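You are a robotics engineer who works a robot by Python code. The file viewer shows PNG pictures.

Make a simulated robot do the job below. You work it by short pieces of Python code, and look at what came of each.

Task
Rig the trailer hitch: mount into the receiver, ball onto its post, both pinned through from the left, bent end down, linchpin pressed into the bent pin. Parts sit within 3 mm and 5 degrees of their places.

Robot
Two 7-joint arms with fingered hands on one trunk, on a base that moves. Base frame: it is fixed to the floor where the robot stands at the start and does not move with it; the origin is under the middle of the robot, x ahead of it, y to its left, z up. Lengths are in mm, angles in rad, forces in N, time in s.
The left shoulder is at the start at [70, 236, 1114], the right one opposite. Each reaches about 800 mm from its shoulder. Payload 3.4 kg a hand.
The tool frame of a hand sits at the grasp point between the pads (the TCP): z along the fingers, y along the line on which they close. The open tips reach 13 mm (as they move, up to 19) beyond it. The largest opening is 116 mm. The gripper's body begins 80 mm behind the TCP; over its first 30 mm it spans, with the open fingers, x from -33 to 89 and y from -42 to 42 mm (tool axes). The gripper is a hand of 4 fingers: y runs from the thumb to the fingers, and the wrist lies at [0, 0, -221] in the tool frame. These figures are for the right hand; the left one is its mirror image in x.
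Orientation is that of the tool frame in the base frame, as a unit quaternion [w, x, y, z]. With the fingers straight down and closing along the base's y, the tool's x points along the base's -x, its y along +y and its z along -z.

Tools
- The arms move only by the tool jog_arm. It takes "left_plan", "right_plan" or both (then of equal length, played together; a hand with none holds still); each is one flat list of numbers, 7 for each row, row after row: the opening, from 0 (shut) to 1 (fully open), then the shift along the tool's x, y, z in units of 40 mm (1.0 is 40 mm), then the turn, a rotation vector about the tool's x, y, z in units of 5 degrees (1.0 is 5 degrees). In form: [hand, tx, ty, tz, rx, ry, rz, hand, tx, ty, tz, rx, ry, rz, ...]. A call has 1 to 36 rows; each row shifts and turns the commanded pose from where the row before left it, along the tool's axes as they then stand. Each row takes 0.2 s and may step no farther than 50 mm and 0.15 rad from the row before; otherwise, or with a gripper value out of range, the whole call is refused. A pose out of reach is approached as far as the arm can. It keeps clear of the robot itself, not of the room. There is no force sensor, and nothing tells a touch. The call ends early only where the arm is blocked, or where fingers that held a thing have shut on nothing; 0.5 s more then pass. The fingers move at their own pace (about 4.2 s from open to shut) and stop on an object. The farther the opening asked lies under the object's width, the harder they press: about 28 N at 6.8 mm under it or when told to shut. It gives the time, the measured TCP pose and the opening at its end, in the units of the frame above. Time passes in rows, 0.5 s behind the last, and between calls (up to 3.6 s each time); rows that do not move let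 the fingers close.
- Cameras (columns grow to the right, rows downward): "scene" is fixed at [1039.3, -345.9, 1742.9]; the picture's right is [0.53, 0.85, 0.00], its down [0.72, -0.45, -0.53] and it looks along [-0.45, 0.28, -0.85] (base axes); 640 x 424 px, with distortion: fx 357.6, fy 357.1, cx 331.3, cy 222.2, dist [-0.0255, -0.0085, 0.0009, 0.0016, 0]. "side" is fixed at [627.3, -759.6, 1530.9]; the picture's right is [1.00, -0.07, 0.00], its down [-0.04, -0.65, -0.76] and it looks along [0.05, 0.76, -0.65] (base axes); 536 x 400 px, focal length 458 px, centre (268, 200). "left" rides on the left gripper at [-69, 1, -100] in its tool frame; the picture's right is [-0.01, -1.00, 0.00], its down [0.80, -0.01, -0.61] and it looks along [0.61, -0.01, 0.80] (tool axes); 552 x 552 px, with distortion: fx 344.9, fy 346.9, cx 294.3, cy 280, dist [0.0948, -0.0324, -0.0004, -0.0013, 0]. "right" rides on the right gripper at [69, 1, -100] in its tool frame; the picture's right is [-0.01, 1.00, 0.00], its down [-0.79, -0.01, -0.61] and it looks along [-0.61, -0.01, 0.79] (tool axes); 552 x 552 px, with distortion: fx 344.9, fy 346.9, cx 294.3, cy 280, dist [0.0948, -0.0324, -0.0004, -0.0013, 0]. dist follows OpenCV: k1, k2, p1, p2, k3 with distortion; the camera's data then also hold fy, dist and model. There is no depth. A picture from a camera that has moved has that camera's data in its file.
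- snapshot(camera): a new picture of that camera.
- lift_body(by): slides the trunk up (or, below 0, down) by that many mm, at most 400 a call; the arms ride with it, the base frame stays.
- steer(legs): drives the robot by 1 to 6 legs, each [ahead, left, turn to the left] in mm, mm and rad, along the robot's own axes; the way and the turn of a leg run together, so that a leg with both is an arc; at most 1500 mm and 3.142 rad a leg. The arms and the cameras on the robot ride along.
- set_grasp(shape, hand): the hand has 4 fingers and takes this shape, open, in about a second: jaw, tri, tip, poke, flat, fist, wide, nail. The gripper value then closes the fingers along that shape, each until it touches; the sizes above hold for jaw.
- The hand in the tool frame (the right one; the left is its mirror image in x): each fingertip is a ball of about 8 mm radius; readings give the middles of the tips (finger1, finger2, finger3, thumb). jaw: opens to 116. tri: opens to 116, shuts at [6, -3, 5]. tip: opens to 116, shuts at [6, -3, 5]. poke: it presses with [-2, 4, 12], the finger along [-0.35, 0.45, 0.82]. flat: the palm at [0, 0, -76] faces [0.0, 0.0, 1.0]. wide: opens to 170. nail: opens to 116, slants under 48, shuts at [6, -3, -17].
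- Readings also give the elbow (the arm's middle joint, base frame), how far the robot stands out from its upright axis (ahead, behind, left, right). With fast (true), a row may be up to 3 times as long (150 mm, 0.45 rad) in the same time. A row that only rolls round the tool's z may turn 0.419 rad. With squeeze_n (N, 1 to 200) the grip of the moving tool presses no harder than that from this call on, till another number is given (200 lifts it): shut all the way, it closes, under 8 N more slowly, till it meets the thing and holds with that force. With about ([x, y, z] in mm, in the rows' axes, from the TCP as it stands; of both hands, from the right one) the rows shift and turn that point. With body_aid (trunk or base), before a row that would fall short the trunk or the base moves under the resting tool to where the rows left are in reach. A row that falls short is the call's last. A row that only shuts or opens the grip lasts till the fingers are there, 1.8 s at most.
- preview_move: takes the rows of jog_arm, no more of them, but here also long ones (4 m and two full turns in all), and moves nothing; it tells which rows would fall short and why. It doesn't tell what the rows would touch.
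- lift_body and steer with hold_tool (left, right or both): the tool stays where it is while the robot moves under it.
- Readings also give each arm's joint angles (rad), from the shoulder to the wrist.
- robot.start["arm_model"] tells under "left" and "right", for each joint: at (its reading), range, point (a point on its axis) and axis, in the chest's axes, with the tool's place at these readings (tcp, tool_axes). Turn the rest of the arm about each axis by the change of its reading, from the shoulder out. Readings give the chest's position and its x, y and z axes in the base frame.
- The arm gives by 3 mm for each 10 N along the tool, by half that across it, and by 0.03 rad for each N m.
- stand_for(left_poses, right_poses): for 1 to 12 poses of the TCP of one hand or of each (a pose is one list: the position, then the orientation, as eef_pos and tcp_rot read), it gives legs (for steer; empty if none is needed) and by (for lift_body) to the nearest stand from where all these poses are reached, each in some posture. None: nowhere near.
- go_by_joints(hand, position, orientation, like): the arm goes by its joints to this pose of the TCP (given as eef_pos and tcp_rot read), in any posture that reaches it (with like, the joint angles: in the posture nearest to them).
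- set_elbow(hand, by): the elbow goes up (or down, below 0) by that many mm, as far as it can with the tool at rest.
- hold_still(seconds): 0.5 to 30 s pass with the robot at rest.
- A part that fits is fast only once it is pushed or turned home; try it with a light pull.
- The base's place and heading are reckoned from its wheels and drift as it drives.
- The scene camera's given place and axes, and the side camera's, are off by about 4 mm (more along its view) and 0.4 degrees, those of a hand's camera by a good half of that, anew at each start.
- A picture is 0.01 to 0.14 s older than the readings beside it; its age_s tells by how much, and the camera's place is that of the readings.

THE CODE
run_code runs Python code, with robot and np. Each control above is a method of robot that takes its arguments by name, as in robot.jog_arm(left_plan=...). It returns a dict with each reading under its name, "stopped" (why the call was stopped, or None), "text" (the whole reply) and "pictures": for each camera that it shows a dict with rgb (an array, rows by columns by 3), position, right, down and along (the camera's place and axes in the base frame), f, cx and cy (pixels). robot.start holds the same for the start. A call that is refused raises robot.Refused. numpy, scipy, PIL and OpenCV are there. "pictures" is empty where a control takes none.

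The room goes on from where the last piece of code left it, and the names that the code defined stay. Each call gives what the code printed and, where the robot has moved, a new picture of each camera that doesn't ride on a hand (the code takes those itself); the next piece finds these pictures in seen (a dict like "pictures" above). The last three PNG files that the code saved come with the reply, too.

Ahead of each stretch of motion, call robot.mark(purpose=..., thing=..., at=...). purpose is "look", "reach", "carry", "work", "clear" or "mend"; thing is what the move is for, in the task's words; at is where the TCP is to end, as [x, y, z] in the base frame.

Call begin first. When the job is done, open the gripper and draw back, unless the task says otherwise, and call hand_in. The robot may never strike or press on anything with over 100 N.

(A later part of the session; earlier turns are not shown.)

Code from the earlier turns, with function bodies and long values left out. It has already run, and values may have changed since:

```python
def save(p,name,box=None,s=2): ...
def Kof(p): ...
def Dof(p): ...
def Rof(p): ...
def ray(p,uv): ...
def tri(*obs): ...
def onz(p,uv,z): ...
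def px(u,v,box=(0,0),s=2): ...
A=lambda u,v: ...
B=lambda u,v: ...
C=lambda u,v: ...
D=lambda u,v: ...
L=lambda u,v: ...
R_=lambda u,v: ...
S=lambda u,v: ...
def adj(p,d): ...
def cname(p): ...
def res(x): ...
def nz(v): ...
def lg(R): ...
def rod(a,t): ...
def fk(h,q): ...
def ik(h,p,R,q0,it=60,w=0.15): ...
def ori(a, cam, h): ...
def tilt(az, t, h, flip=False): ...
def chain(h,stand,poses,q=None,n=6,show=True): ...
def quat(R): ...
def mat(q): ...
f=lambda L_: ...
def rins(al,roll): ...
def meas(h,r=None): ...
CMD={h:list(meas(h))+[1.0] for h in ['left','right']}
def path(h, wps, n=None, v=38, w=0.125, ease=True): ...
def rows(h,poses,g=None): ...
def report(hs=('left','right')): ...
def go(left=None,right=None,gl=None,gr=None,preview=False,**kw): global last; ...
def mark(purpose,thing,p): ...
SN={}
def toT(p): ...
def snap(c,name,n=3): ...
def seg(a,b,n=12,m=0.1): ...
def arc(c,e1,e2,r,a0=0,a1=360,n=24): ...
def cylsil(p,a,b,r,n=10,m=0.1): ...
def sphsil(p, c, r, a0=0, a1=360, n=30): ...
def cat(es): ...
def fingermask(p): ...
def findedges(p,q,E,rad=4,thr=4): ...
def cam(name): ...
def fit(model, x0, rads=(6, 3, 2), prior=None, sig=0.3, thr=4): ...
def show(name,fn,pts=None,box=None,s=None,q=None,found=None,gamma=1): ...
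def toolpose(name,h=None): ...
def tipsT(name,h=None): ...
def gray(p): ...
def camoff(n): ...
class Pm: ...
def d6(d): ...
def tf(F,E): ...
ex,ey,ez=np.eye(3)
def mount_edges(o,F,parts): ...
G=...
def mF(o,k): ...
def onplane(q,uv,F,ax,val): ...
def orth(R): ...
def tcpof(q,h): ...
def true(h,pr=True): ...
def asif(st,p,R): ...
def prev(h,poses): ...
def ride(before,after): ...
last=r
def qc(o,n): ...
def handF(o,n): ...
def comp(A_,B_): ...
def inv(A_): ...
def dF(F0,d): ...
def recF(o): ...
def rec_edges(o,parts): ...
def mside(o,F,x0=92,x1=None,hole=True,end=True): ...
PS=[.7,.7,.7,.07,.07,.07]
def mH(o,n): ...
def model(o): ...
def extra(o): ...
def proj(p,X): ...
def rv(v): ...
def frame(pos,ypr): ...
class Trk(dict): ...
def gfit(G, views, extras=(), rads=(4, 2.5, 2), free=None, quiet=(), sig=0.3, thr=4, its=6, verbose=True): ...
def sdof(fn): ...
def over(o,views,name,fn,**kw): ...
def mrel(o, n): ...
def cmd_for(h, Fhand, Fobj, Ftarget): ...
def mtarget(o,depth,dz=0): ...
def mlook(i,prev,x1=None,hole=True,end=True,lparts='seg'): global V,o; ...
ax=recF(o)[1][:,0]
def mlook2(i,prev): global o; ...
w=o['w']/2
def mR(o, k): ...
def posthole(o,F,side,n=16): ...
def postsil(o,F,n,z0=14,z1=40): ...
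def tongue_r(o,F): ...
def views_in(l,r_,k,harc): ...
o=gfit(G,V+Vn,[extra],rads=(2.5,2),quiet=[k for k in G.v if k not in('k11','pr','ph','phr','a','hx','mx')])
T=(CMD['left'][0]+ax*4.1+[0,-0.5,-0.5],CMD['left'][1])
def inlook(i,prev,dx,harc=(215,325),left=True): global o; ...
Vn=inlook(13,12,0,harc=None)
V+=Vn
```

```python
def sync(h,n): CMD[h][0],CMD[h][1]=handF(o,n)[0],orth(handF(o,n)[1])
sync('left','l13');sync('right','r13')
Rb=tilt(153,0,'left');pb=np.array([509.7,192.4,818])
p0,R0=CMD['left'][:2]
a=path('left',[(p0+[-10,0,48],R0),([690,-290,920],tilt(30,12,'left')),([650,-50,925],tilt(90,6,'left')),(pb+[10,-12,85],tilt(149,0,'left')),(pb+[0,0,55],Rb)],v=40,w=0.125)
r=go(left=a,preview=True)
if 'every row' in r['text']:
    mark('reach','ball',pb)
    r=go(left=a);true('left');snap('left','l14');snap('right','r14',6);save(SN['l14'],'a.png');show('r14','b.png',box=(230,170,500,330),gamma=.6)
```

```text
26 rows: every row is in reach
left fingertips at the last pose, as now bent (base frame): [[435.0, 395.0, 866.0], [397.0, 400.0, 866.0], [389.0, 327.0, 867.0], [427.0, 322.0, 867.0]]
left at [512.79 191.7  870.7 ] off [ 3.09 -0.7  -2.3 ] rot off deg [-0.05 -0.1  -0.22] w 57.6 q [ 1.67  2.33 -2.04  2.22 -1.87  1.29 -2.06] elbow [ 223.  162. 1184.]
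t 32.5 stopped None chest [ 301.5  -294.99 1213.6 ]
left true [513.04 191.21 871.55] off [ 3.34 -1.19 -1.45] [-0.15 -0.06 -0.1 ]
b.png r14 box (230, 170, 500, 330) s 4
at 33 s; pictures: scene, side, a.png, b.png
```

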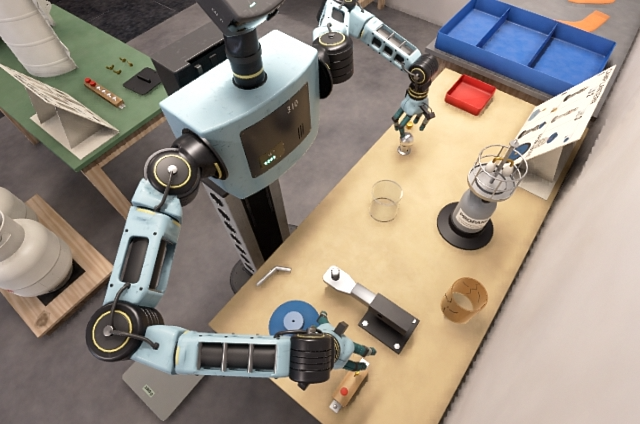

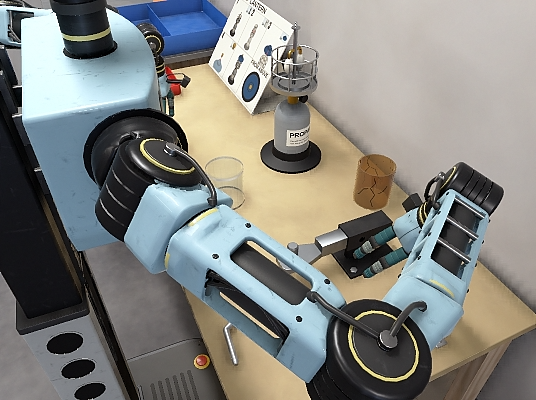

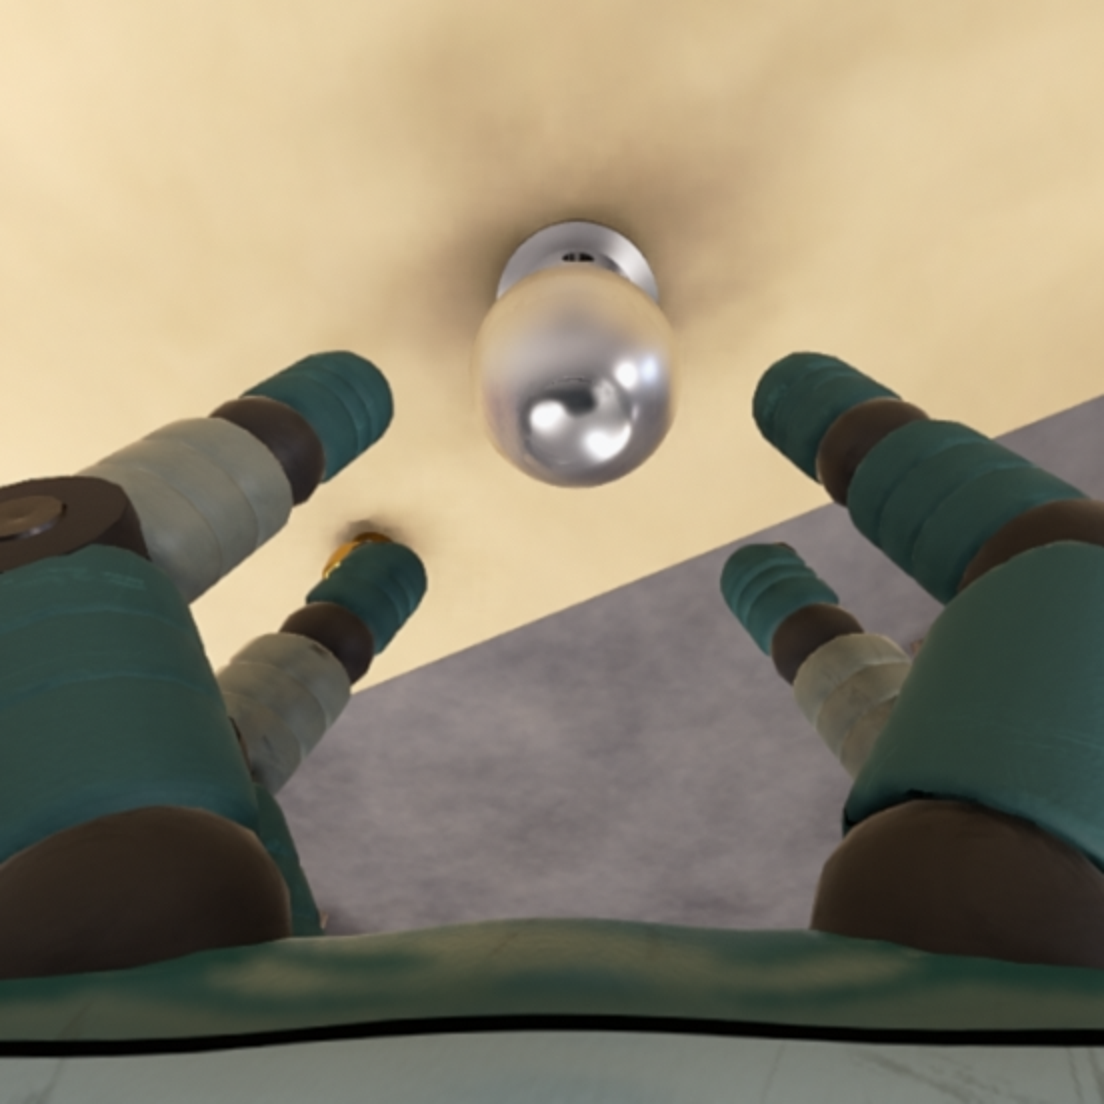

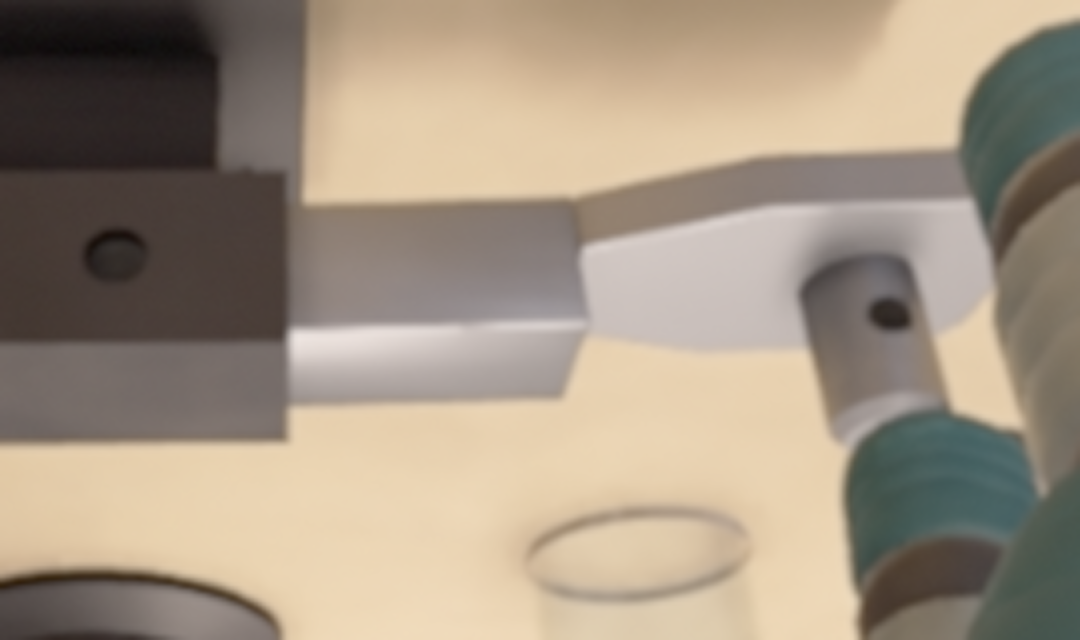

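```python
for k,v,s_ in [('bR',24,2),('bz',56.5,3),('fR',22.5,2),('ft',2.5,1.5),('nR',16,1.5),('nz',4,2),('bhz',16,2),('bhr',4.1,.7)]: G.add(k,v,s_)
G.add('b0',[512,192,-27],[8,8,10])
def b0F(o): return frame([o['b0'][0],o['b0'][1],o['zt']],[o['b0'][2],0,0])
def ball_edges(o,F,n,sph=None,fl=None,neck=None,hole=None,flb=None,nsil=False):
    q=qc(o,n);c=F[1].T@(q['position']-F[0]);az=float(np.round(np.degrees(np.arctan2(c[1],c[0]))));E=[]
    if fl: E.append(arc([0,0,o['ft']],ex,ey,o['fR'],az+fl[0],az+fl[1],18))
    if flb: E.append(arc([0,0,0],ex,ey,o['fR'],az+flb[0],az+flb[1],14))
    if neck: E.append(arc([0,0,o['nz']],ex,ey,o['nR'],az+neck[0],az+neck[1],12))
    if hole:
        t=np.radians(np.linspace(hole[1],hole[2],16));f=lambda t:np.c_[hole[0]*np.sqrt(o['nR']**2-(o['bhr']*np.cos(t))**2),o['bhr']*np.cos(t),o['bhz']+o['bhr']*np.sin(t)]
        E.append((f(t),(f(t+.01)-f(t))*25))
    E=[tf(F,e) for e in E]
    if sph: E.append(sphsil(q,F[0]+F[1]@[0,0,o['bz']],o['bR'],sph[0],sph[1],24))
    if nsil: E+=cylsil(q,F[0]+F[1]@[0,0,7],F[0]+F[1]@[0,0,30],o['nR'],7)
    return cat(E)
G.add('l14',np.zeros(6),PS);G.add('r14',G.v['r13'],PS,np.zeros(6))
Vb=[('left0',lambda o:ball_edges(o,b0F(o),'left0',sph=(20,160),fl=(-60,60)),.4),
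    ('l1',lambda o:ball_edges(o,b0F(o),'l1',fl=(-70,70),neck=(-60,60),hole=(1,0,340)),.4),
    ('l2',lambda o:ball_edges(o,b0F(o),'l2',fl=(-30,70),neck=(-30,70),hole=(1,0,340)),.4),
    ('l14',lambda o:ball_edges(o,b0F(o),'l14',sph=(10,170),fl=(-70,70),hole=(1,170,370)))]
o=gfit(G,Vb,rads=(8,5,3),free=['b0','bR','bz','fR','ft','nR','nz','bhz','bhr'])
def rfree(o,n,k):
    w=o['w']/2;F=mR(o,k);return cat([rec_edges(o,'tr tl br tb fr kr pr0 pf1 pb1'),mside(o,F,0,56,False,False),tf(F,seg([0,-w,2*w],[0,w,2*w],6,.3)),tongue_r(o,F),postsil(o,F,n),posthole(o,F,-1)])
Vb+=[('r14',lambda o:rfree(o,'r14','k13'))]
gfit(G,Vb[-1:],rads=(5,3),free=['r14'],verbose=False)
o=gfit(G,V+Vb,[extra],rads=(3,2))
print(o['l14'],o['r14'])
over(o,Vb,'l2','a.png',s=6);over(o,Vb,'l14','b.png',s=6);over(o,Vb,'l1','c.png',s=6)
```

```text
left0 40/42 1.23; l1 46/46 1.22; l2 44/46 0.25; l14 55/58 0.15
bR 24.59±[0.16]; bz 54.61±[0.5]; fR 23.74±[0.1]; ft 5.19±[0.13]; nR 15.53±[0.16]; nz 4.48±[0.19]; bhz 13.88±[0.14]; bhr 4.39±[0.05]; b0 [512.45 191.69 -27.92]±[0.12 0.08 0.27]
left0 75/94 0.25; l1 56/70 0.32; l2 94/100 0.18; l3 52/52 0.14; scene0 44/44 0.21; side0 43/44 0.05; l7 78/82 0.14; r7 182/182 0.12; l6 79/84 0.12; r6 58/58 0.21; side0 54/54 0.04; scene0 44/44 0.16; right0 63/64 0.20; l8 87/88 0.15; r8 182/182 0.14; l9 88/88 0.12; r9 166/166 0.13; l10 80/80 0.11; r10 154/154 0.12; l11 79/80 0.10; r11 160/162 0.11; l12 79/80 0.11; r12 160/162 0.10; l13 80/80 0.14; r13 147/152 0.10; left0 42/42 0.20; l1 45/46 0.30; l2 45/46 0.12; l14 53/58 0.12; r14 180/180 0.10
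zt 759.23±[0.76]; w 31.29±[0.05]; L 155.12±[0.23]; t 12.45±[0.05]; W 52.79±[0.14]; a 60.55±[0.13]; Lt 93.53±[0.21]; hp 50.24±[0.21]; rt 9.09±[0.04]; m0 [625.49 168.04  96.52]±[0.69 0.58 0.12]; m1 [607.9  226.12  96.87]±[0.76 0.61 0.11]; cl [3.12 1.83 2.44 0.01 0.05 0.23]±[0.21 0.61 0.6  0.03 0.06 0.06]; cs [ 2.2   1.69 15.37 -0.34  0.09 -0.25]±[3.07 2.82 2.79 0.15 0.16 0.16]; cd [ 0.33  0.56  5.42 -0.18  0.07 -0.17]±[2.95 2.92 2.11 0.14 0.14 0.15]; bh [526.7  184.26 773.22]±[1.11 0.97 1.55]; cr [ 0.25  1.16  2.61  0.15  0.36 -0.1 ]±[0.24 0.62 0.61 0.04 0.07 0.05]; rec [ 746.9  -374.19  833.      0.45]±[0.27 0.27 0.76 0.07]; ro 41.87±[0.06]; RL 109.62±[0.16]; hx 34.85±[0.09]; hr 6.36±[0.05]; pt 3.52±[1.37]; px0 -5.4±[0.08]; px1 125.39±[0.71]; pw 54.82±[0.14]; mx 94.58±[0.17]; mr 6.59±[0.03]; mh [-0.64 -0.4  -0.25  0.53  1.1   1.19]±[0.31 0.17 0.75 0.08 0.04 0.1 ]; odo [-0.86  0.99 -0.02]±[0.77 0.82 0.1 ]; pr 11.2±[0.03]; ph 28.65±[0.1]; phr 4.05±[0.03]; k11 [-3.81  0.7  -0.06  0.17 -0.14 -0.25]±[0.13 0.13 0.16 0.08 0.11 0.34]; k12 [ 0.3   0.4  -0.21  0.33  0.02 -0.18]±[0.15 0.13 0.14 0.09 0.1  0.33]; k13 [ 0.03 -0.    0.12  0.39 -0.6   0.85]±[0.15 0.12 0.13 0.09 0.1  0.23]; bR 25.17±[0.17]; bz 52.39±[0.7]; fR 24.18±[0.11]; ft 2.92±[0.51]; nR 16.43±[0.16]; nz 2.92±[0.51]; bhz 12.31±[0.47]; bhr 4.37±[0.05]; b0 [511.15 192.8  -26.67]±[0.72 0.63 0.3 ]
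[-0.22  0.91 -0.27 -0.02 -0.02 -0.01] [-0.71  0.03 -0.33  0.    0.01 -0.01]
a.png l2 box (442, 115, 549, 217) s 6
b.png l14 box (215, 90, 358, 263) s 6
c.png l1 box (363, 128, 468, 204) s 6
at 33 s; pictures: a.png, b.png, c.png
```

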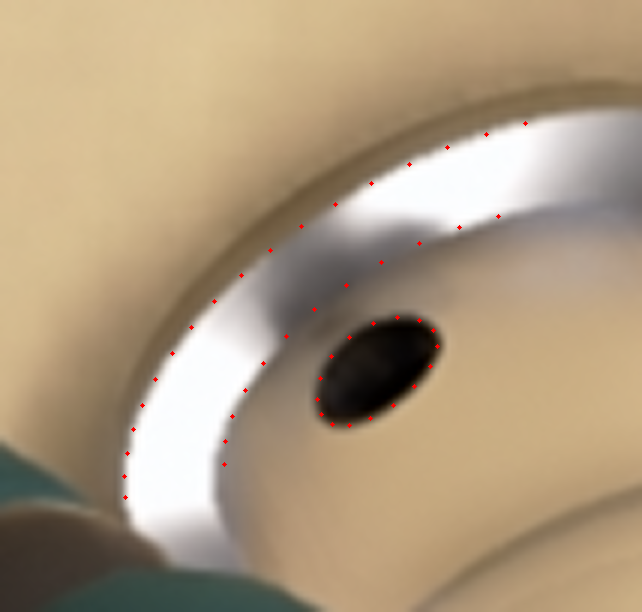

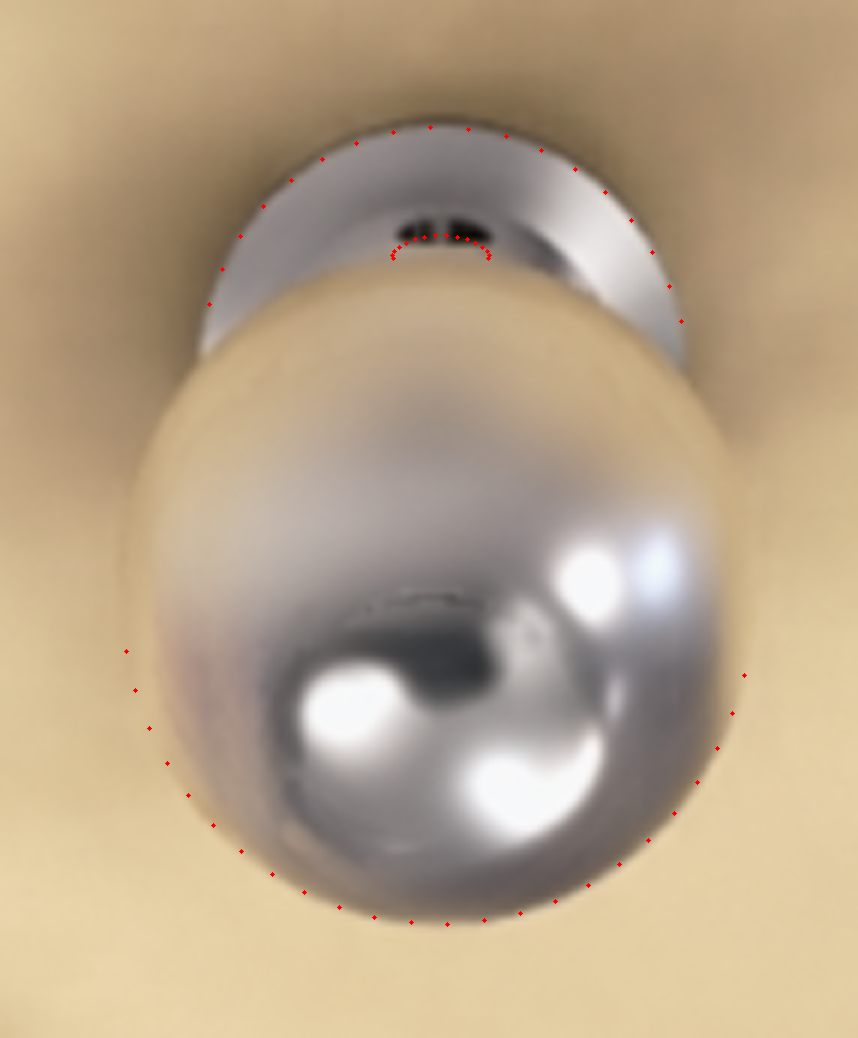

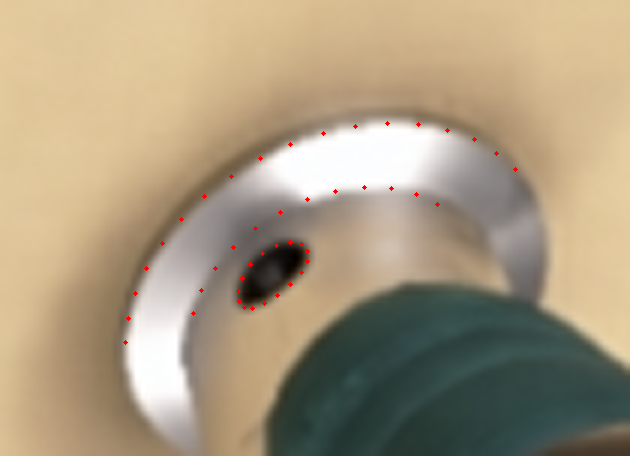

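```python
G.v['bhz'][:]=16;G.v['ft'][:]=6;G.v['nz'][:]=6;G.v['bz'][:]=55;G.v['nR'][:]=17;G.s['ft']=np.array([4.]);G.s['nz']=np.array([4.]);G.v['b0'][:2]=[513,191.7]
Vb=[('left0',lambda o:ball_edges(o,b0F(o),'left0',sph=(20,160),fl=(-60,60)),.4),
    ('l1',lambda o:ball_edges(o,b0F(o),'l1',fl=(-70,70),neck=(-60,60),hole=(1,0,340)),.5),
    ('l2',lambda o:ball_edges(o,b0F(o),'l2',fl=(-30,70),neck=(-30,70),hole=(1,0,340),flb=(-30,30)),.5),
    ('l14',lambda o:ball_edges(o,b0F(o),'l14',sph=(10,170),fl=(-70,70))),
    ('r14',lambda o:rfree(o,'r14','k13'))]
exb=lambda o:np.r_[(o['bhz']-o['ph']+o['t'])/0.3,(o['nz']-o['ft'])/0.5,(proj(qc(o,'l14'),b0F(o)[0]+b0F(o)[1]@[o['nR']-.5,0,o['bhz']])[0]-px(446,236,(215,90),6))/[.2,.4]]
gfit(G,Vb,[exb],rads=(4,3),free=['b0','bR','bz','fR','ft','nR','nz','bhz','bhr','l1','l2','left0','l14'],verbose=False)
o=gfit(G,V+Vb,[extra,exb],rads=(3,2))
print(o['l14'],o['l2'],o['l1'],exb(o))
over(o,Vb,'l2','a.png',s=6);show('l14','b.png',ball_edges(o,b0F(o),'l14',sph=(0,340),fl=(-70,70),hole=(1,0,340),neck=(-60,60))[0],q=qc(o,'l14'),s=5)
print(comp(inv(handF(o,'l14')),b0F(o)))
```

```text
left0 75/94 0.26; l1 56/70 0.31; l2 94/100 0.15; l3 52/52 0.14; scene0 44/44 0.21; side0 43/44 0.05; l7 78/82 0.14; r7 182/182 0.12; l6 79/84 0.12; r6 58/58 0.21; side0 54/54 0.04; scene0 44/44 0.16; right0 63/64 0.21; l8 87/88 0.15; r8 182/182 0.14; l9 88/88 0.12; r9 166/166 0.13; l10 80/80 0.11; r10 154/154 0.12; l11 79/80 0.10; r11 160/162 0.10; l12 79/80 0.10; r12 160/162 0.09; l13 80/80 0.14; r13 147/152 0.10; left0 42/42 0.20; l1 45/46 0.16; l2 59/60 0.15; l14 40/42 0.08; r14 180/180 0.10
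zt 759.06±[0.76]; w 31.3±[0.05]; L 155.2±[0.23]; t 12.46±[0.05]; W 53.0±[0.14]; a 60.56±[0.13]; Lt 93.77±[0.2]; hp 50.19±[0.21]; rt 9.13±[0.04]; m0 [625.73 168.18  96.49]±[0.69 0.58 0.11]; m1 [607.82 226.59  96.81]±[0.74 0.59 0.11]; cl [3.16 1.81 2.36 0.03 0.04 0.23]±[0.21 0.61 0.6  0.03 0.06 0.06]; cs [ 2.2   1.81 15.13 -0.35  0.09 -0.27]±[3.07 2.82 2.78 0.15 0.16 0.16]; cd [ 0.46  0.62  5.11 -0.19  0.08 -0.18]±[2.95 2.92 2.09 0.14 0.14 0.15]; bh [527.23 184.03 774.06]±[1.1  0.97 1.51]; cr [ 0.28  1.12  2.54  0.15  0.35 -0.1 ]±[0.24 0.62 0.61 0.04 0.07 0.05]; rec [ 746.91 -374.19  832.9     0.44]±[0.27 0.27 0.76 0.07]; ro 41.89±[0.06]; RL 109.65±[0.16]; hx 34.87±[0.09]; hr 6.36±[0.05]; pt 3.52±[1.37]; px0 -5.4±[0.08]; px1 125.46±[0.71]; pw 54.81±[0.14]; mx 94.64±[0.17]; mr 6.59±[0.03]; mh [-0.7  -0.38 -0.29  0.52  1.11  1.19]±[0.31 0.17 0.75 0.08 0.04 0.1 ]; odo [-1.13  1.48 -0.06]±[0.77 0.81 0.1 ]; pr 11.2±[0.03]; ph 28.53±[0.1]; phr 4.05±[0.03]; k11 [-3.82  0.69 -0.11  0.17 -0.09 -0.26]±[0.13 0.13 0.16 0.08 0.11 0.34]; k12 [ 0.29  0.4  -0.26  0.32  0.07 -0.19]±[0.15 0.13 0.14 0.09 0.1  0.33]; k13 [ 0.03  0.01  0.03  0.4  -0.52  0.86]±[0.15 0.12 0.13 0.09 0.1  0.23]; bR 25.04±[0.17]; bz 53.95±[0.53]; fR 23.99±[0.11]; ft 3.97±[0.13]; nR 17.95±[0.17]; nz 6.08±[0.22]; bhz 15.14±[0.18]; bhr 4.31±[0.06]; b0 [511.71 192.48 -27.91]±[0.71 0.62 0.26]
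[-0.23  1.1  -0.74 -0.01 -0.02 -0.03] [ 0.6   1.18 -0.83  0.07 -0.    0.03] [-1.01 -0.27 -1.14 -0.03 -0.07  0.02] [-3.11  4.21 -0.87  1.13]
a.png l2 box (442, 110, 549, 217) s 6
b.png l14 box (214, 90, 359, 263) s 5
(array([  1.54,   0.42, 113.75]), array([[-1.  , -0.01, -0.  ],
       [-0.01,  1.  , -0.  ],
       [ 0.  , -0.  , -1.  ]]))
at 33 s; pictures: a.png, b.png
```

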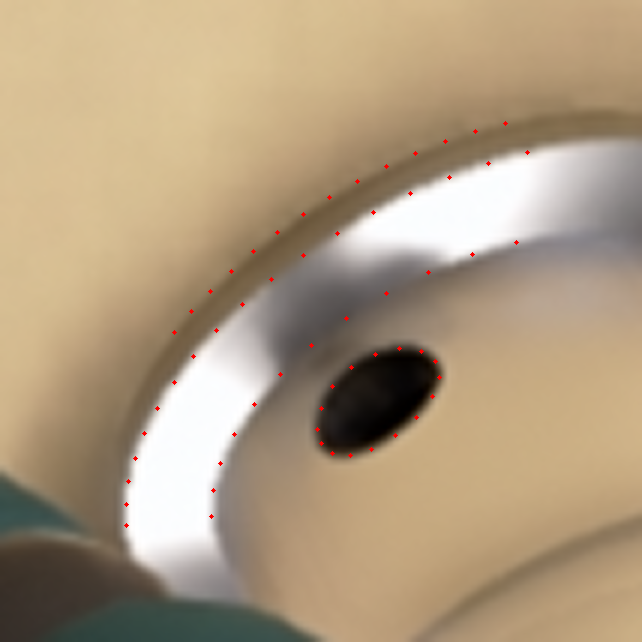

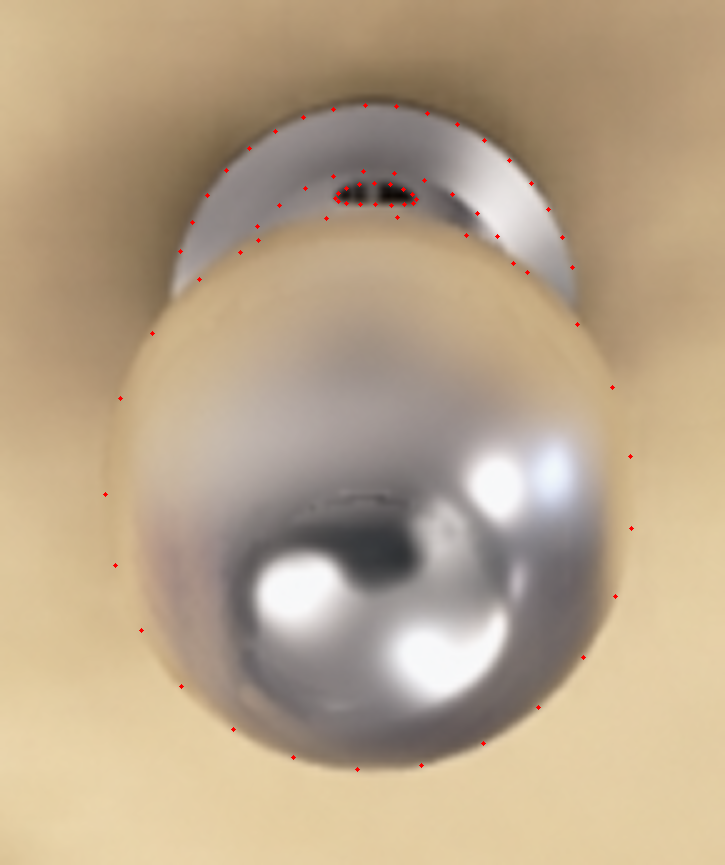

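```python
V+=Vb
exb=lambda o:np.r_[(o['bhz']-o['ph']+o['t'])/0.5,(proj(qc(o,'l14'),b0F(o)[0]+b0F(o)[1]@[o['nR']-.5,0,o['bhz']])[0]-px(446,236,(215,90),6))/[.2,.4]]
EX=[extra,exb]
sync('left','l14')
pb=np.r_[o['b0'][:2],o['zt']+o['bz']+2.5];Rb=tilt(180+o['b0'][2],0,'left')
r=go(left=path('left',[(pb,Rb)],v=22));true('left');snap('left','l15');G.add('l15',G.v['l14'],PS,np.zeros(6))
Vn=[('l15',lambda o:ball_edges(o,b0F(o),'l15',sph=(10,170),fl=(-70,70),hole=(1,0,340)))]
gfit(G,Vn,rads=(6,3),free=['l15'],verbose=False);o=gfit(G,V+Vn,EX,rads=(2.5,2),verbose=False)
print(o['l15'],comp(inv(handF(o,'l15')),b0F(o)))
over(o,Vn,'l15','a.png',box=(130,110,440,380))
```

```text
left at [511.58 192.16 812.5 ] off [-0.13 -0.33 -3.01] rot off deg [-0.15 -0.06  0.22] w 57.6 q [ 1.68  2.23 -2.24  2.1  -1.96  1.12 -2.03] elbow [ 240.  176. 1181.]
t 33.8 stopped None chest [ 301.06 -294.18 1212.3 ]
left true [511.93 193.63 812.78] off [ 0.22  1.14 -2.73] [-0.21 -0.01  0.3 ]
[ 0.53  0.49 -0.36 -0.    0.02  0.01] (array([-0.67,  0.12, 54.31]), array([[-1.  , -0.01, -0.  ],
       [-0.01,  1.  , -0.  ],
       [ 0.  , -0.  , -1.  ]]))
a.png l15 box (130, 110, 440, 380) s 3
at 34 s; pictures: scene, side, a.png
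```

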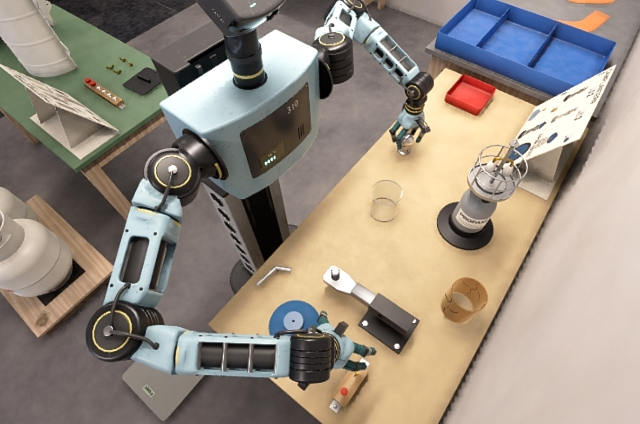

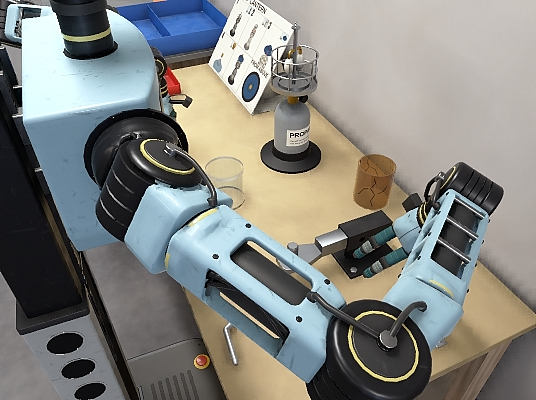

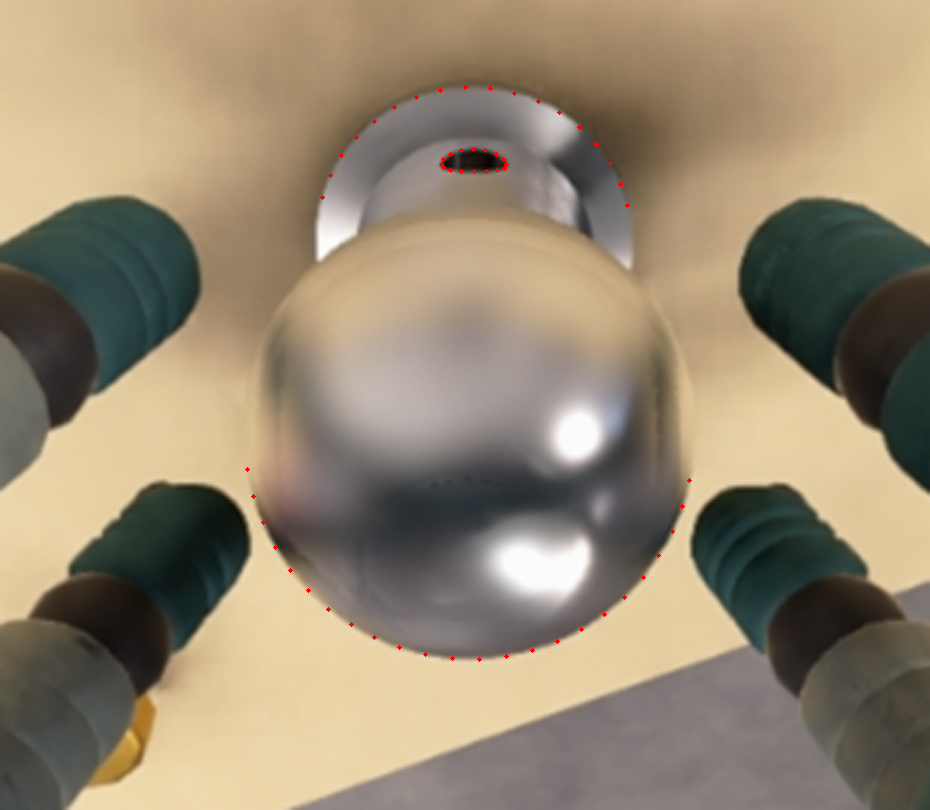

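```python
V+=Vn
r=go(left=[(CMD['left'][0]+[0.3,-0.2,1.2],CMD['left'][1])]*6,gl=0);true('left');print(last['left_fingertips'])
snap('left','l16');G.add('l16',G.v['l15'],PS,np.zeros(6))
BH0=(np.array([0,0,1.5]),np.diag([-1.,1,-1]))   # sphere centre in the hand
G.add('bhd',np.zeros(6),[2,2,2,3,2,2])
def bH(o,n,k='bhd'): return comp(comp(handF(o,n),dF(BH0,o[k])),(np.array([0,0,-o['bz']]),np.eye(3)))
Vn=[('l16',lambda o:ball_edges(o,bH(o,'l16'),'l16',sph=(45,135),fl=(-70,70),hole=(1,0,340)))]
o=gfit(G,Vn,rads=(6,3,2),free=['bhd'])
over(o,Vn,'l16','a.png',box=(130,110,440,380))
```

```text
left at [512.49 192.88 813.8 ] off [ 0.49  0.6  -2.91] rot off deg [-0.2  -0.16  0.22] w 33.0 q [ 1.68  2.24 -2.24  2.11 -1.95  1.12 -2.03] elbow [ 240.  176. 1181.]
t 35.5 stopped None chest [ 301.16 -293.9  1212.3 ]
left true [511.63 192.76 814.84] off [-0.38  0.48 -1.87] [-0.23 -0.13  0.11]
[[-18.8, 24.2, 4.2], [19.6, 22.0, 4.6], [18.6, -21.7, 4.4], [-19.9, -23.2, 4.1]]
l16 54/58 0.06
bhd [ 0.34 -0.25 -0.06  0.17  0.11  0.1 ]±[0.29 0.06 0.29 0.24 0.31 0.09]
a.png l16 box (130, 110, 440, 380) s 3
at 36 s; pictures: scene, side, a.png
```

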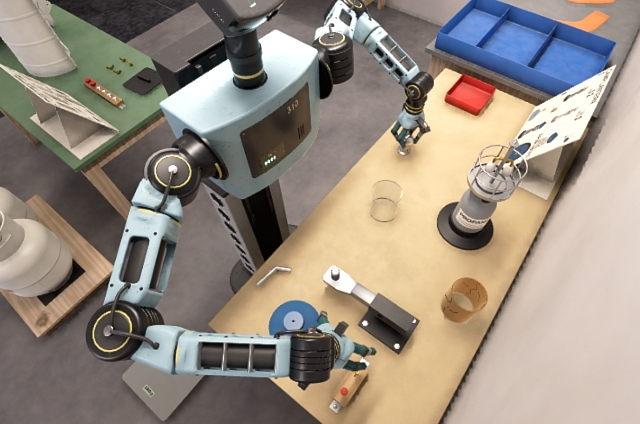

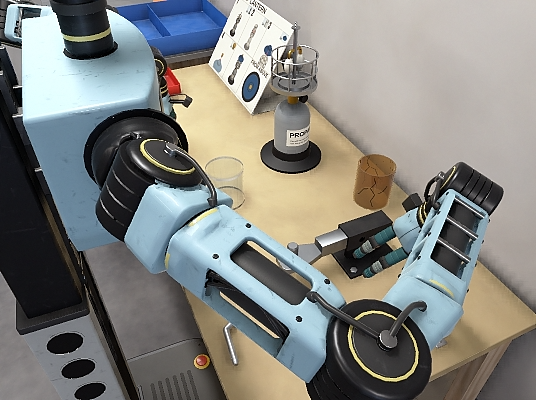

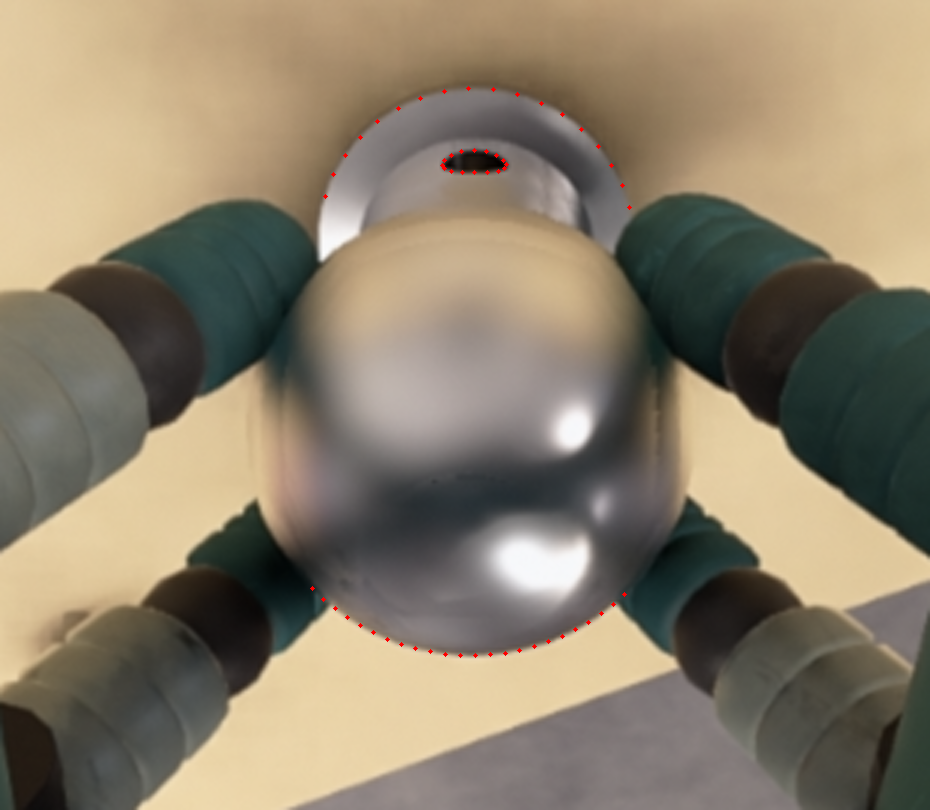

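```python
sync('left','l16')
def btarget(o,k,up=0,side=0): return comp(mR(o,k),(np.array([-o['a'],side,o['t']+up]),rv([0,0,-np.pi/2])))
T=cmd_for('left',handF(o,'l16'),bH(o,'l16'),btarget(o,'k13',60,26));print(T[0],btarget(o,'k13')[0])
p0,R0=CMD['left'][:2]
a=path('left',[(p0+[2,-3,50],R0),([570,90,945],tilt(138,0,'left')),([635,-80,955],tilt(118,0,'left')),T],v=38)
r=go(left=a,preview=True)
if 'every row' in r['text']:
    mark('carry','ball',btarget(o,'k13')[0]+[0,0,55.5])
    r=go(left=a);true('left');snap('left','l17');snap('right','r17',6)
    G.add('l17',np.zeros(6),PS);G.add('r17',np.zeros(6),PS);o=gfit(G,[('r17',lambda o:rfree(o,'r17','k13'))],rads=(6,3),free=['r17'])
    def lpost(o,n,k):
        F=mR(o,k);w=o['w']/2;return cat([tongue_r(o,F),mount_edges(o,F,'pf'),postsil(o,F,n),posthole(o,F,-1),tf(F,cat([seg([0,-w,0],[58,-w,0]),seg([0,-w,2*w],[58,-w,2*w]),seg([-o['Lt'],-16,o['t']],[-o['Lt'],16,o['t']],6)]))])
    show('l17','a.png',cat([lpost(o,'l17','k13'),ball_edges(o,bH(o,'l17'),'l17',sph=(45,135),fl=(-70,70),hole=(1,0,340))])[0],q=qc(o,'l17'),box=(0,0,552,552))
    show('r17','b.png',ball_edges(o,bH(o,'l17'),'r17',sph=(0,340),fl=(-90,90),hole=(1,0,340))[0],q=qc(o,'r17'),box=(230,170,552,420),gamma=.6)
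```

```text
[ 625.42 -351.49  943.9 ] [ 626.66 -376.09  828.26]
20 rows: every row is in reach
left fingertips at the last pose, as now bent (base frame): [[739.0, -117.0, 937.0], [723.0, -83.0, 938.0], [682.0, -99.0, 937.0], [695.0, -135.0, 937.0]]
left at [ 625.98 -352.89  941.1 ] off [ 0.56 -1.41 -2.8 ] rot off deg [ 0.4   0.   -0.26] w 32.7 q [ 1.64  0.16 -1.77  1.91 -1.58  1.4  -1.35] elbow [ 655.  -57. 1223.]
t 41.1 stopped None chest [ 304.24 -297.63 1209.5 ]
left true [ 624.42 -352.97  942.77] off [-1.   -1.49 -1.13] [ 0.38  0.02 -0.2 ]
r17 179/180 0.13

a.png l17 box (0, 0, 552, 552) s 2
b.png r17 box (230, 170, 552, 420) s 3
at 41 s; pictures: scene, side, a.png, b.png
```

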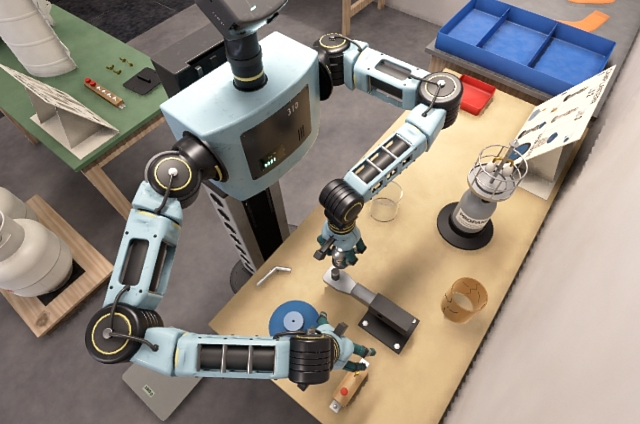

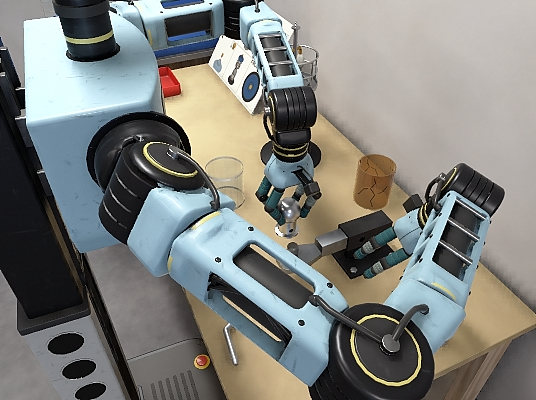

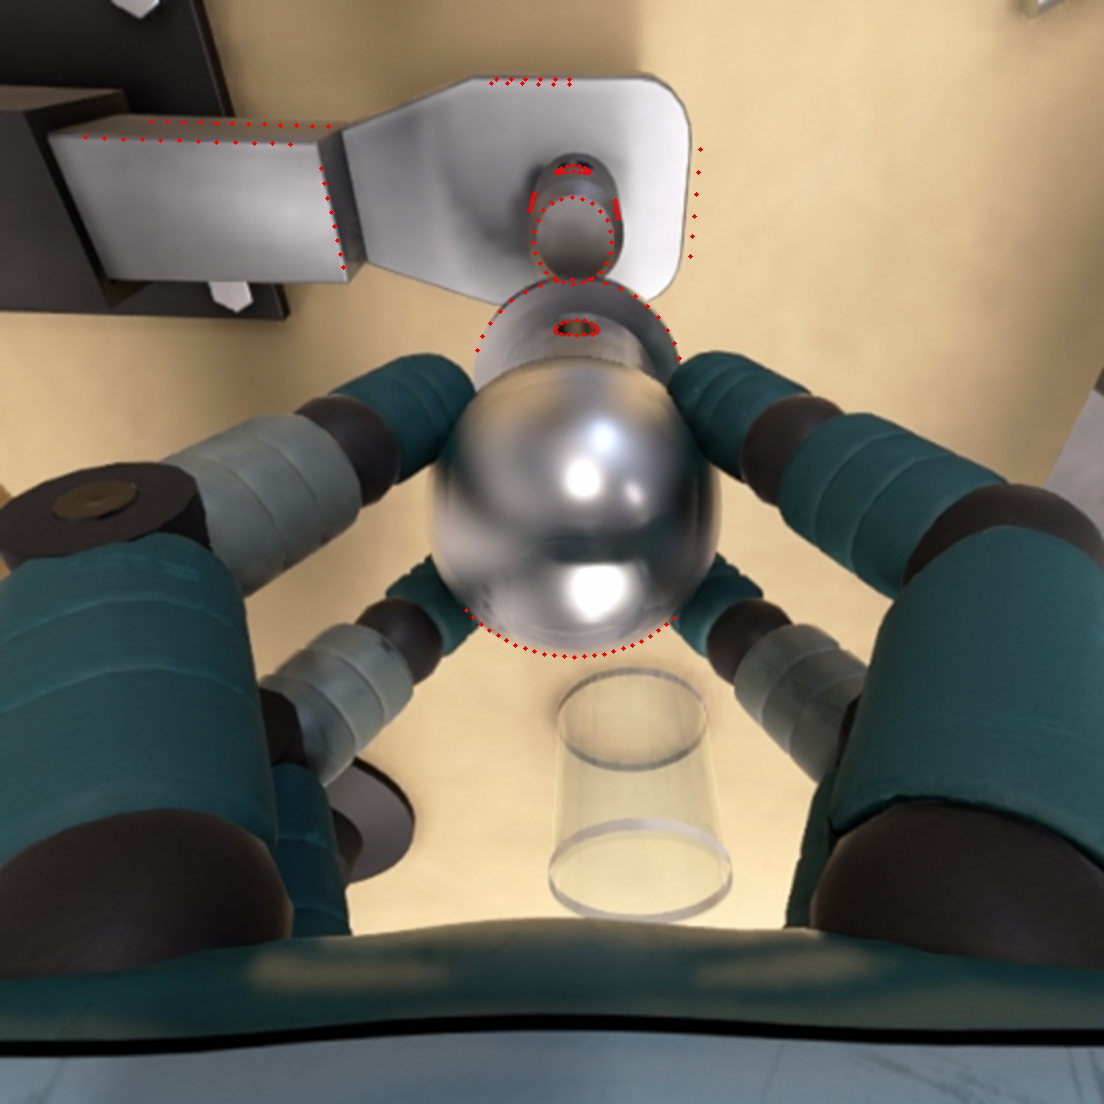

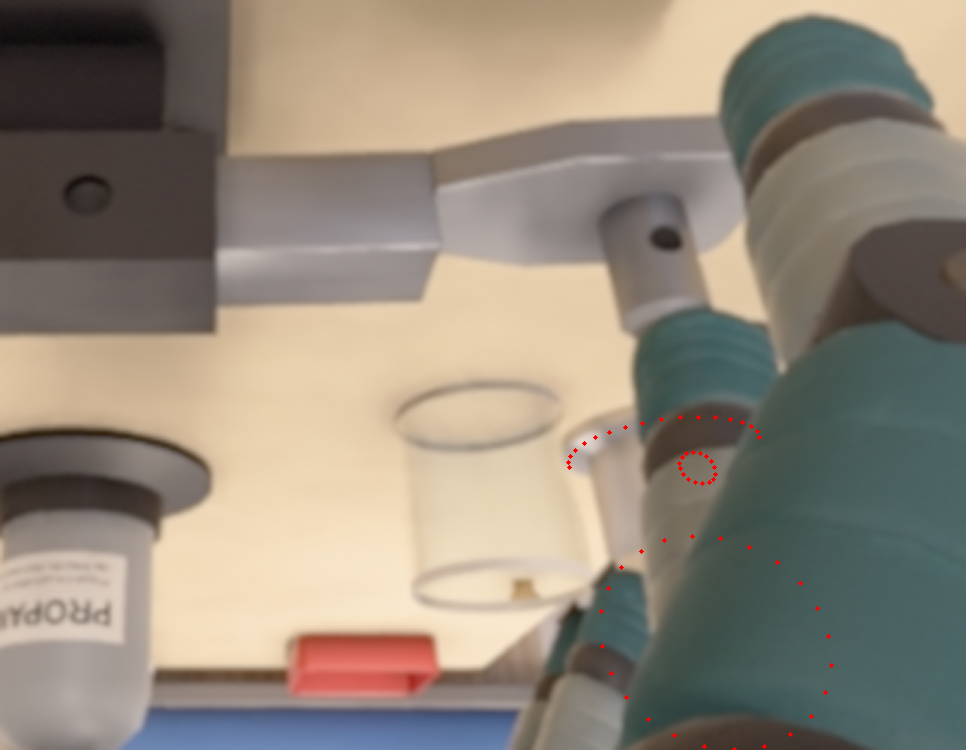

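```python
def lpost(o,n,k,post=True):
    F=mR(o,k);w=o['w']/2
    E=[mount_edges(o,F,'fg'),tf(F,cat([seg([-36,-o['W']/2,o['t']],[-80,-o['W']/2,o['t']],8),seg([0,-w,0],[45,-w,0],8),seg([0,w,2*w],[58,w,2*w]),seg([-o['Lt'],-14,o['t']],[-o['Lt'],10,o['t']],6)]))]
    if post: E+=[tf(F,arc([-o['a'],0,o['t']],ex,ey,o['pr'],205,335,12)),postsil(o,F,n,20,46),tf(F,arc([-o['a'],0,o['hp']-2.5],ex,ey,o['pr'],0,40,5)),tf(F,arc([-o['a'],0,o['hp']-2.5],ex,ey,o['pr'],140,180,5))]
    return cat(E)
Vn=[('l17',lambda o:cat([lpost(o,'l17','k13'),rec_edges(o,'tf'),ball_edges(o,bH(o,'l17'),'l17',sph=(50,130),fl=(-70,70),hole=(1,0,340))])),
    ('r17',lambda o:cat([rfree(o,'r17','k13'),tf(mR(o,'k13'),arc([-o['a'],0,o['t']],ex,ey,o['pr'],240,350,10))]))]
gfit(G,Vn,rads=(8,5,3),free=['l17','r17','Lt','a'],verbose=False)
o=gfit(G,V+Vn,EX,rads=(3,2.5,2))
print(o['l17'],o['r17'],o['l2'])
def brel(o,n,k):
    F=comp(inv(mR(o,k)),bH(o,n));return np.r_[F[0]+[o['a'],0,-o['t']],np.degrees(lg(F[1]@rv([0,0,np.pi/2])))[::-1]]
print(sdof(lambda o:brel(o,'l17','k13')))
over(o,Vn,'l17','a.png',box=(0,20,380,200),s=4);over(o,Vn,'r17','b.png',box=(240,190,490,300),s=5);over(o,V,'l2','c.png',box=(230,0,420,400))
```

```text
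left0 75/94 0.25; l1 56/70 0.32; l2 95/100 0.17; l3 52/52 0.14; scene0 44/44 0.21; side0 43/44 0.05; l7 78/82 0.15; r7 182/182 0.12; l6 79/84 0.12; r6 58/58 0.21; side0 54/54 0.05; scene0 44/44 0.16; right0 63/64 0.19; l8 87/88 0.15; r8 182/182 0.14; l9 88/88 0.11; r9 166/166 0.13; l10 80/80 0.11; r10 154/154 0.12; l11 79/80 0.10; r11 160/162 0.12; l12 79/80 0.11; r12 160/162 0.10; l13 80/80 0.15; r13 147/152 0.10; left0 42/42 0.20; l1 45/46 0.16; l2 59/60 0.09; l14 40/42 0.06; r14 180/180 0.09; l15 58/58 0.07; l17 148/154 0.19; r17 188/190 0.14
zt 759.34±[0.69]; w 31.31±[0.05]; L 155.23±[0.21]; t 12.45±[0.05]; W 52.73±[0.11]; a 60.51±[0.09]; Lt 89.58±[0.15]; hp 50.12±[0.14]; rt 9.11±[0.03]; m0 [626.07 168.45  96.44]±[0.55 0.48 0.11]; m1 [608.13 226.82  96.78]±[0.59 0.48 0.1 ]; cl [3.14 1.97 2.19 0.01 0.04 0.23]±[0.19 0.56 0.56 0.03 0.06 0.06]; cs [ 2.11  1.83 14.71 -0.35  0.1  -0.27]±[3.06 2.81 2.7  0.15 0.16 0.15]; cd [ 0.46  0.58  4.63 -0.18  0.08 -0.19]±[2.93 2.91 2.   0.14 0.14 0.15]; bh [527.63 184.36 774.39]±[1.02 0.89 1.48]; cr [ 0.33  1.33  2.33  0.16  0.33 -0.09]±[0.24 0.57 0.57 0.04 0.07 0.04]; rec [ 746.91 -374.19  833.2     0.43]±[0.24 0.26 0.69 0.07]; ro 41.91±[0.06]; RL 109.7±[0.15]; hx 34.88±[0.09]; hr 6.36±[0.05]; pt 3.63±[1.36]; px0 -5.38±[0.08]; px1 125.46±[0.7]; pw 54.82±[0.14]; mx 94.66±[0.15]; mr 6.59±[0.03]; mh [-0.68 -0.41 -0.07  0.52  1.09  1.18]±[0.28 0.16 0.69 0.07 0.04 0.1 ]; odo [-1.13  1.94 -0.1 ]±[0.72 0.7  0.09]; pr 11.24±[0.02]; ph 28.63±[0.08]; phr 4.04±[0.03]; k11 [-3.83  0.7  -0.08  0.18 -0.12 -0.27]±[0.13 0.13 0.16 0.08 0.11 0.34]; k12 [ 0.28  0.4  -0.23  0.34  0.04 -0.19]±[0.15 0.13 0.14 0.09 0.1  0.33]; k13 [ 0.03 -0.04 -0.1   0.48 -0.5   0.34]±[0.14 0.09 0.1  0.06 0.06 0.13]; bR 25.16±[0.09]; bz 53.56±[0.27]; fR 23.87±[0.08]; ft 3.79±[0.13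]; nR 18.02±[0.11]; nz 6.41±[0.19]; bhz 15.2±[0.17]; bhr 4.31±[0.03]; b0 [512.1  192.83 -27.91]±[0.55 0.48 0.18]; bhd [ 0.1   0.02 -0.22 -0.45  0.03 -0.17]±[0.49 0.16 0.78 0.26 0.4  0.12]
[-0.58 -0.36  1.22 -0.07 -0.02 -0.03] [ 0.19 -0.06 -0.53  0.02 -0.01  0.06] [ 0.65  1.02 -0.56  0.04  0.01  0.05]
(array([-0.44, 25.51, 57.74, -0.91,  0.19,  0.88]), array([0.09, 0.2 , 0.52, 0.26, 0.13, 0.42]))
a.png l17 box (0, 20, 380, 200) s 4
b.png r17 box (240, 190, 490, 300) s 5
c.png l2 box (230, 0, 420, 400) s 2
at 41 s; pictures: a.png, b.png, c.png
```

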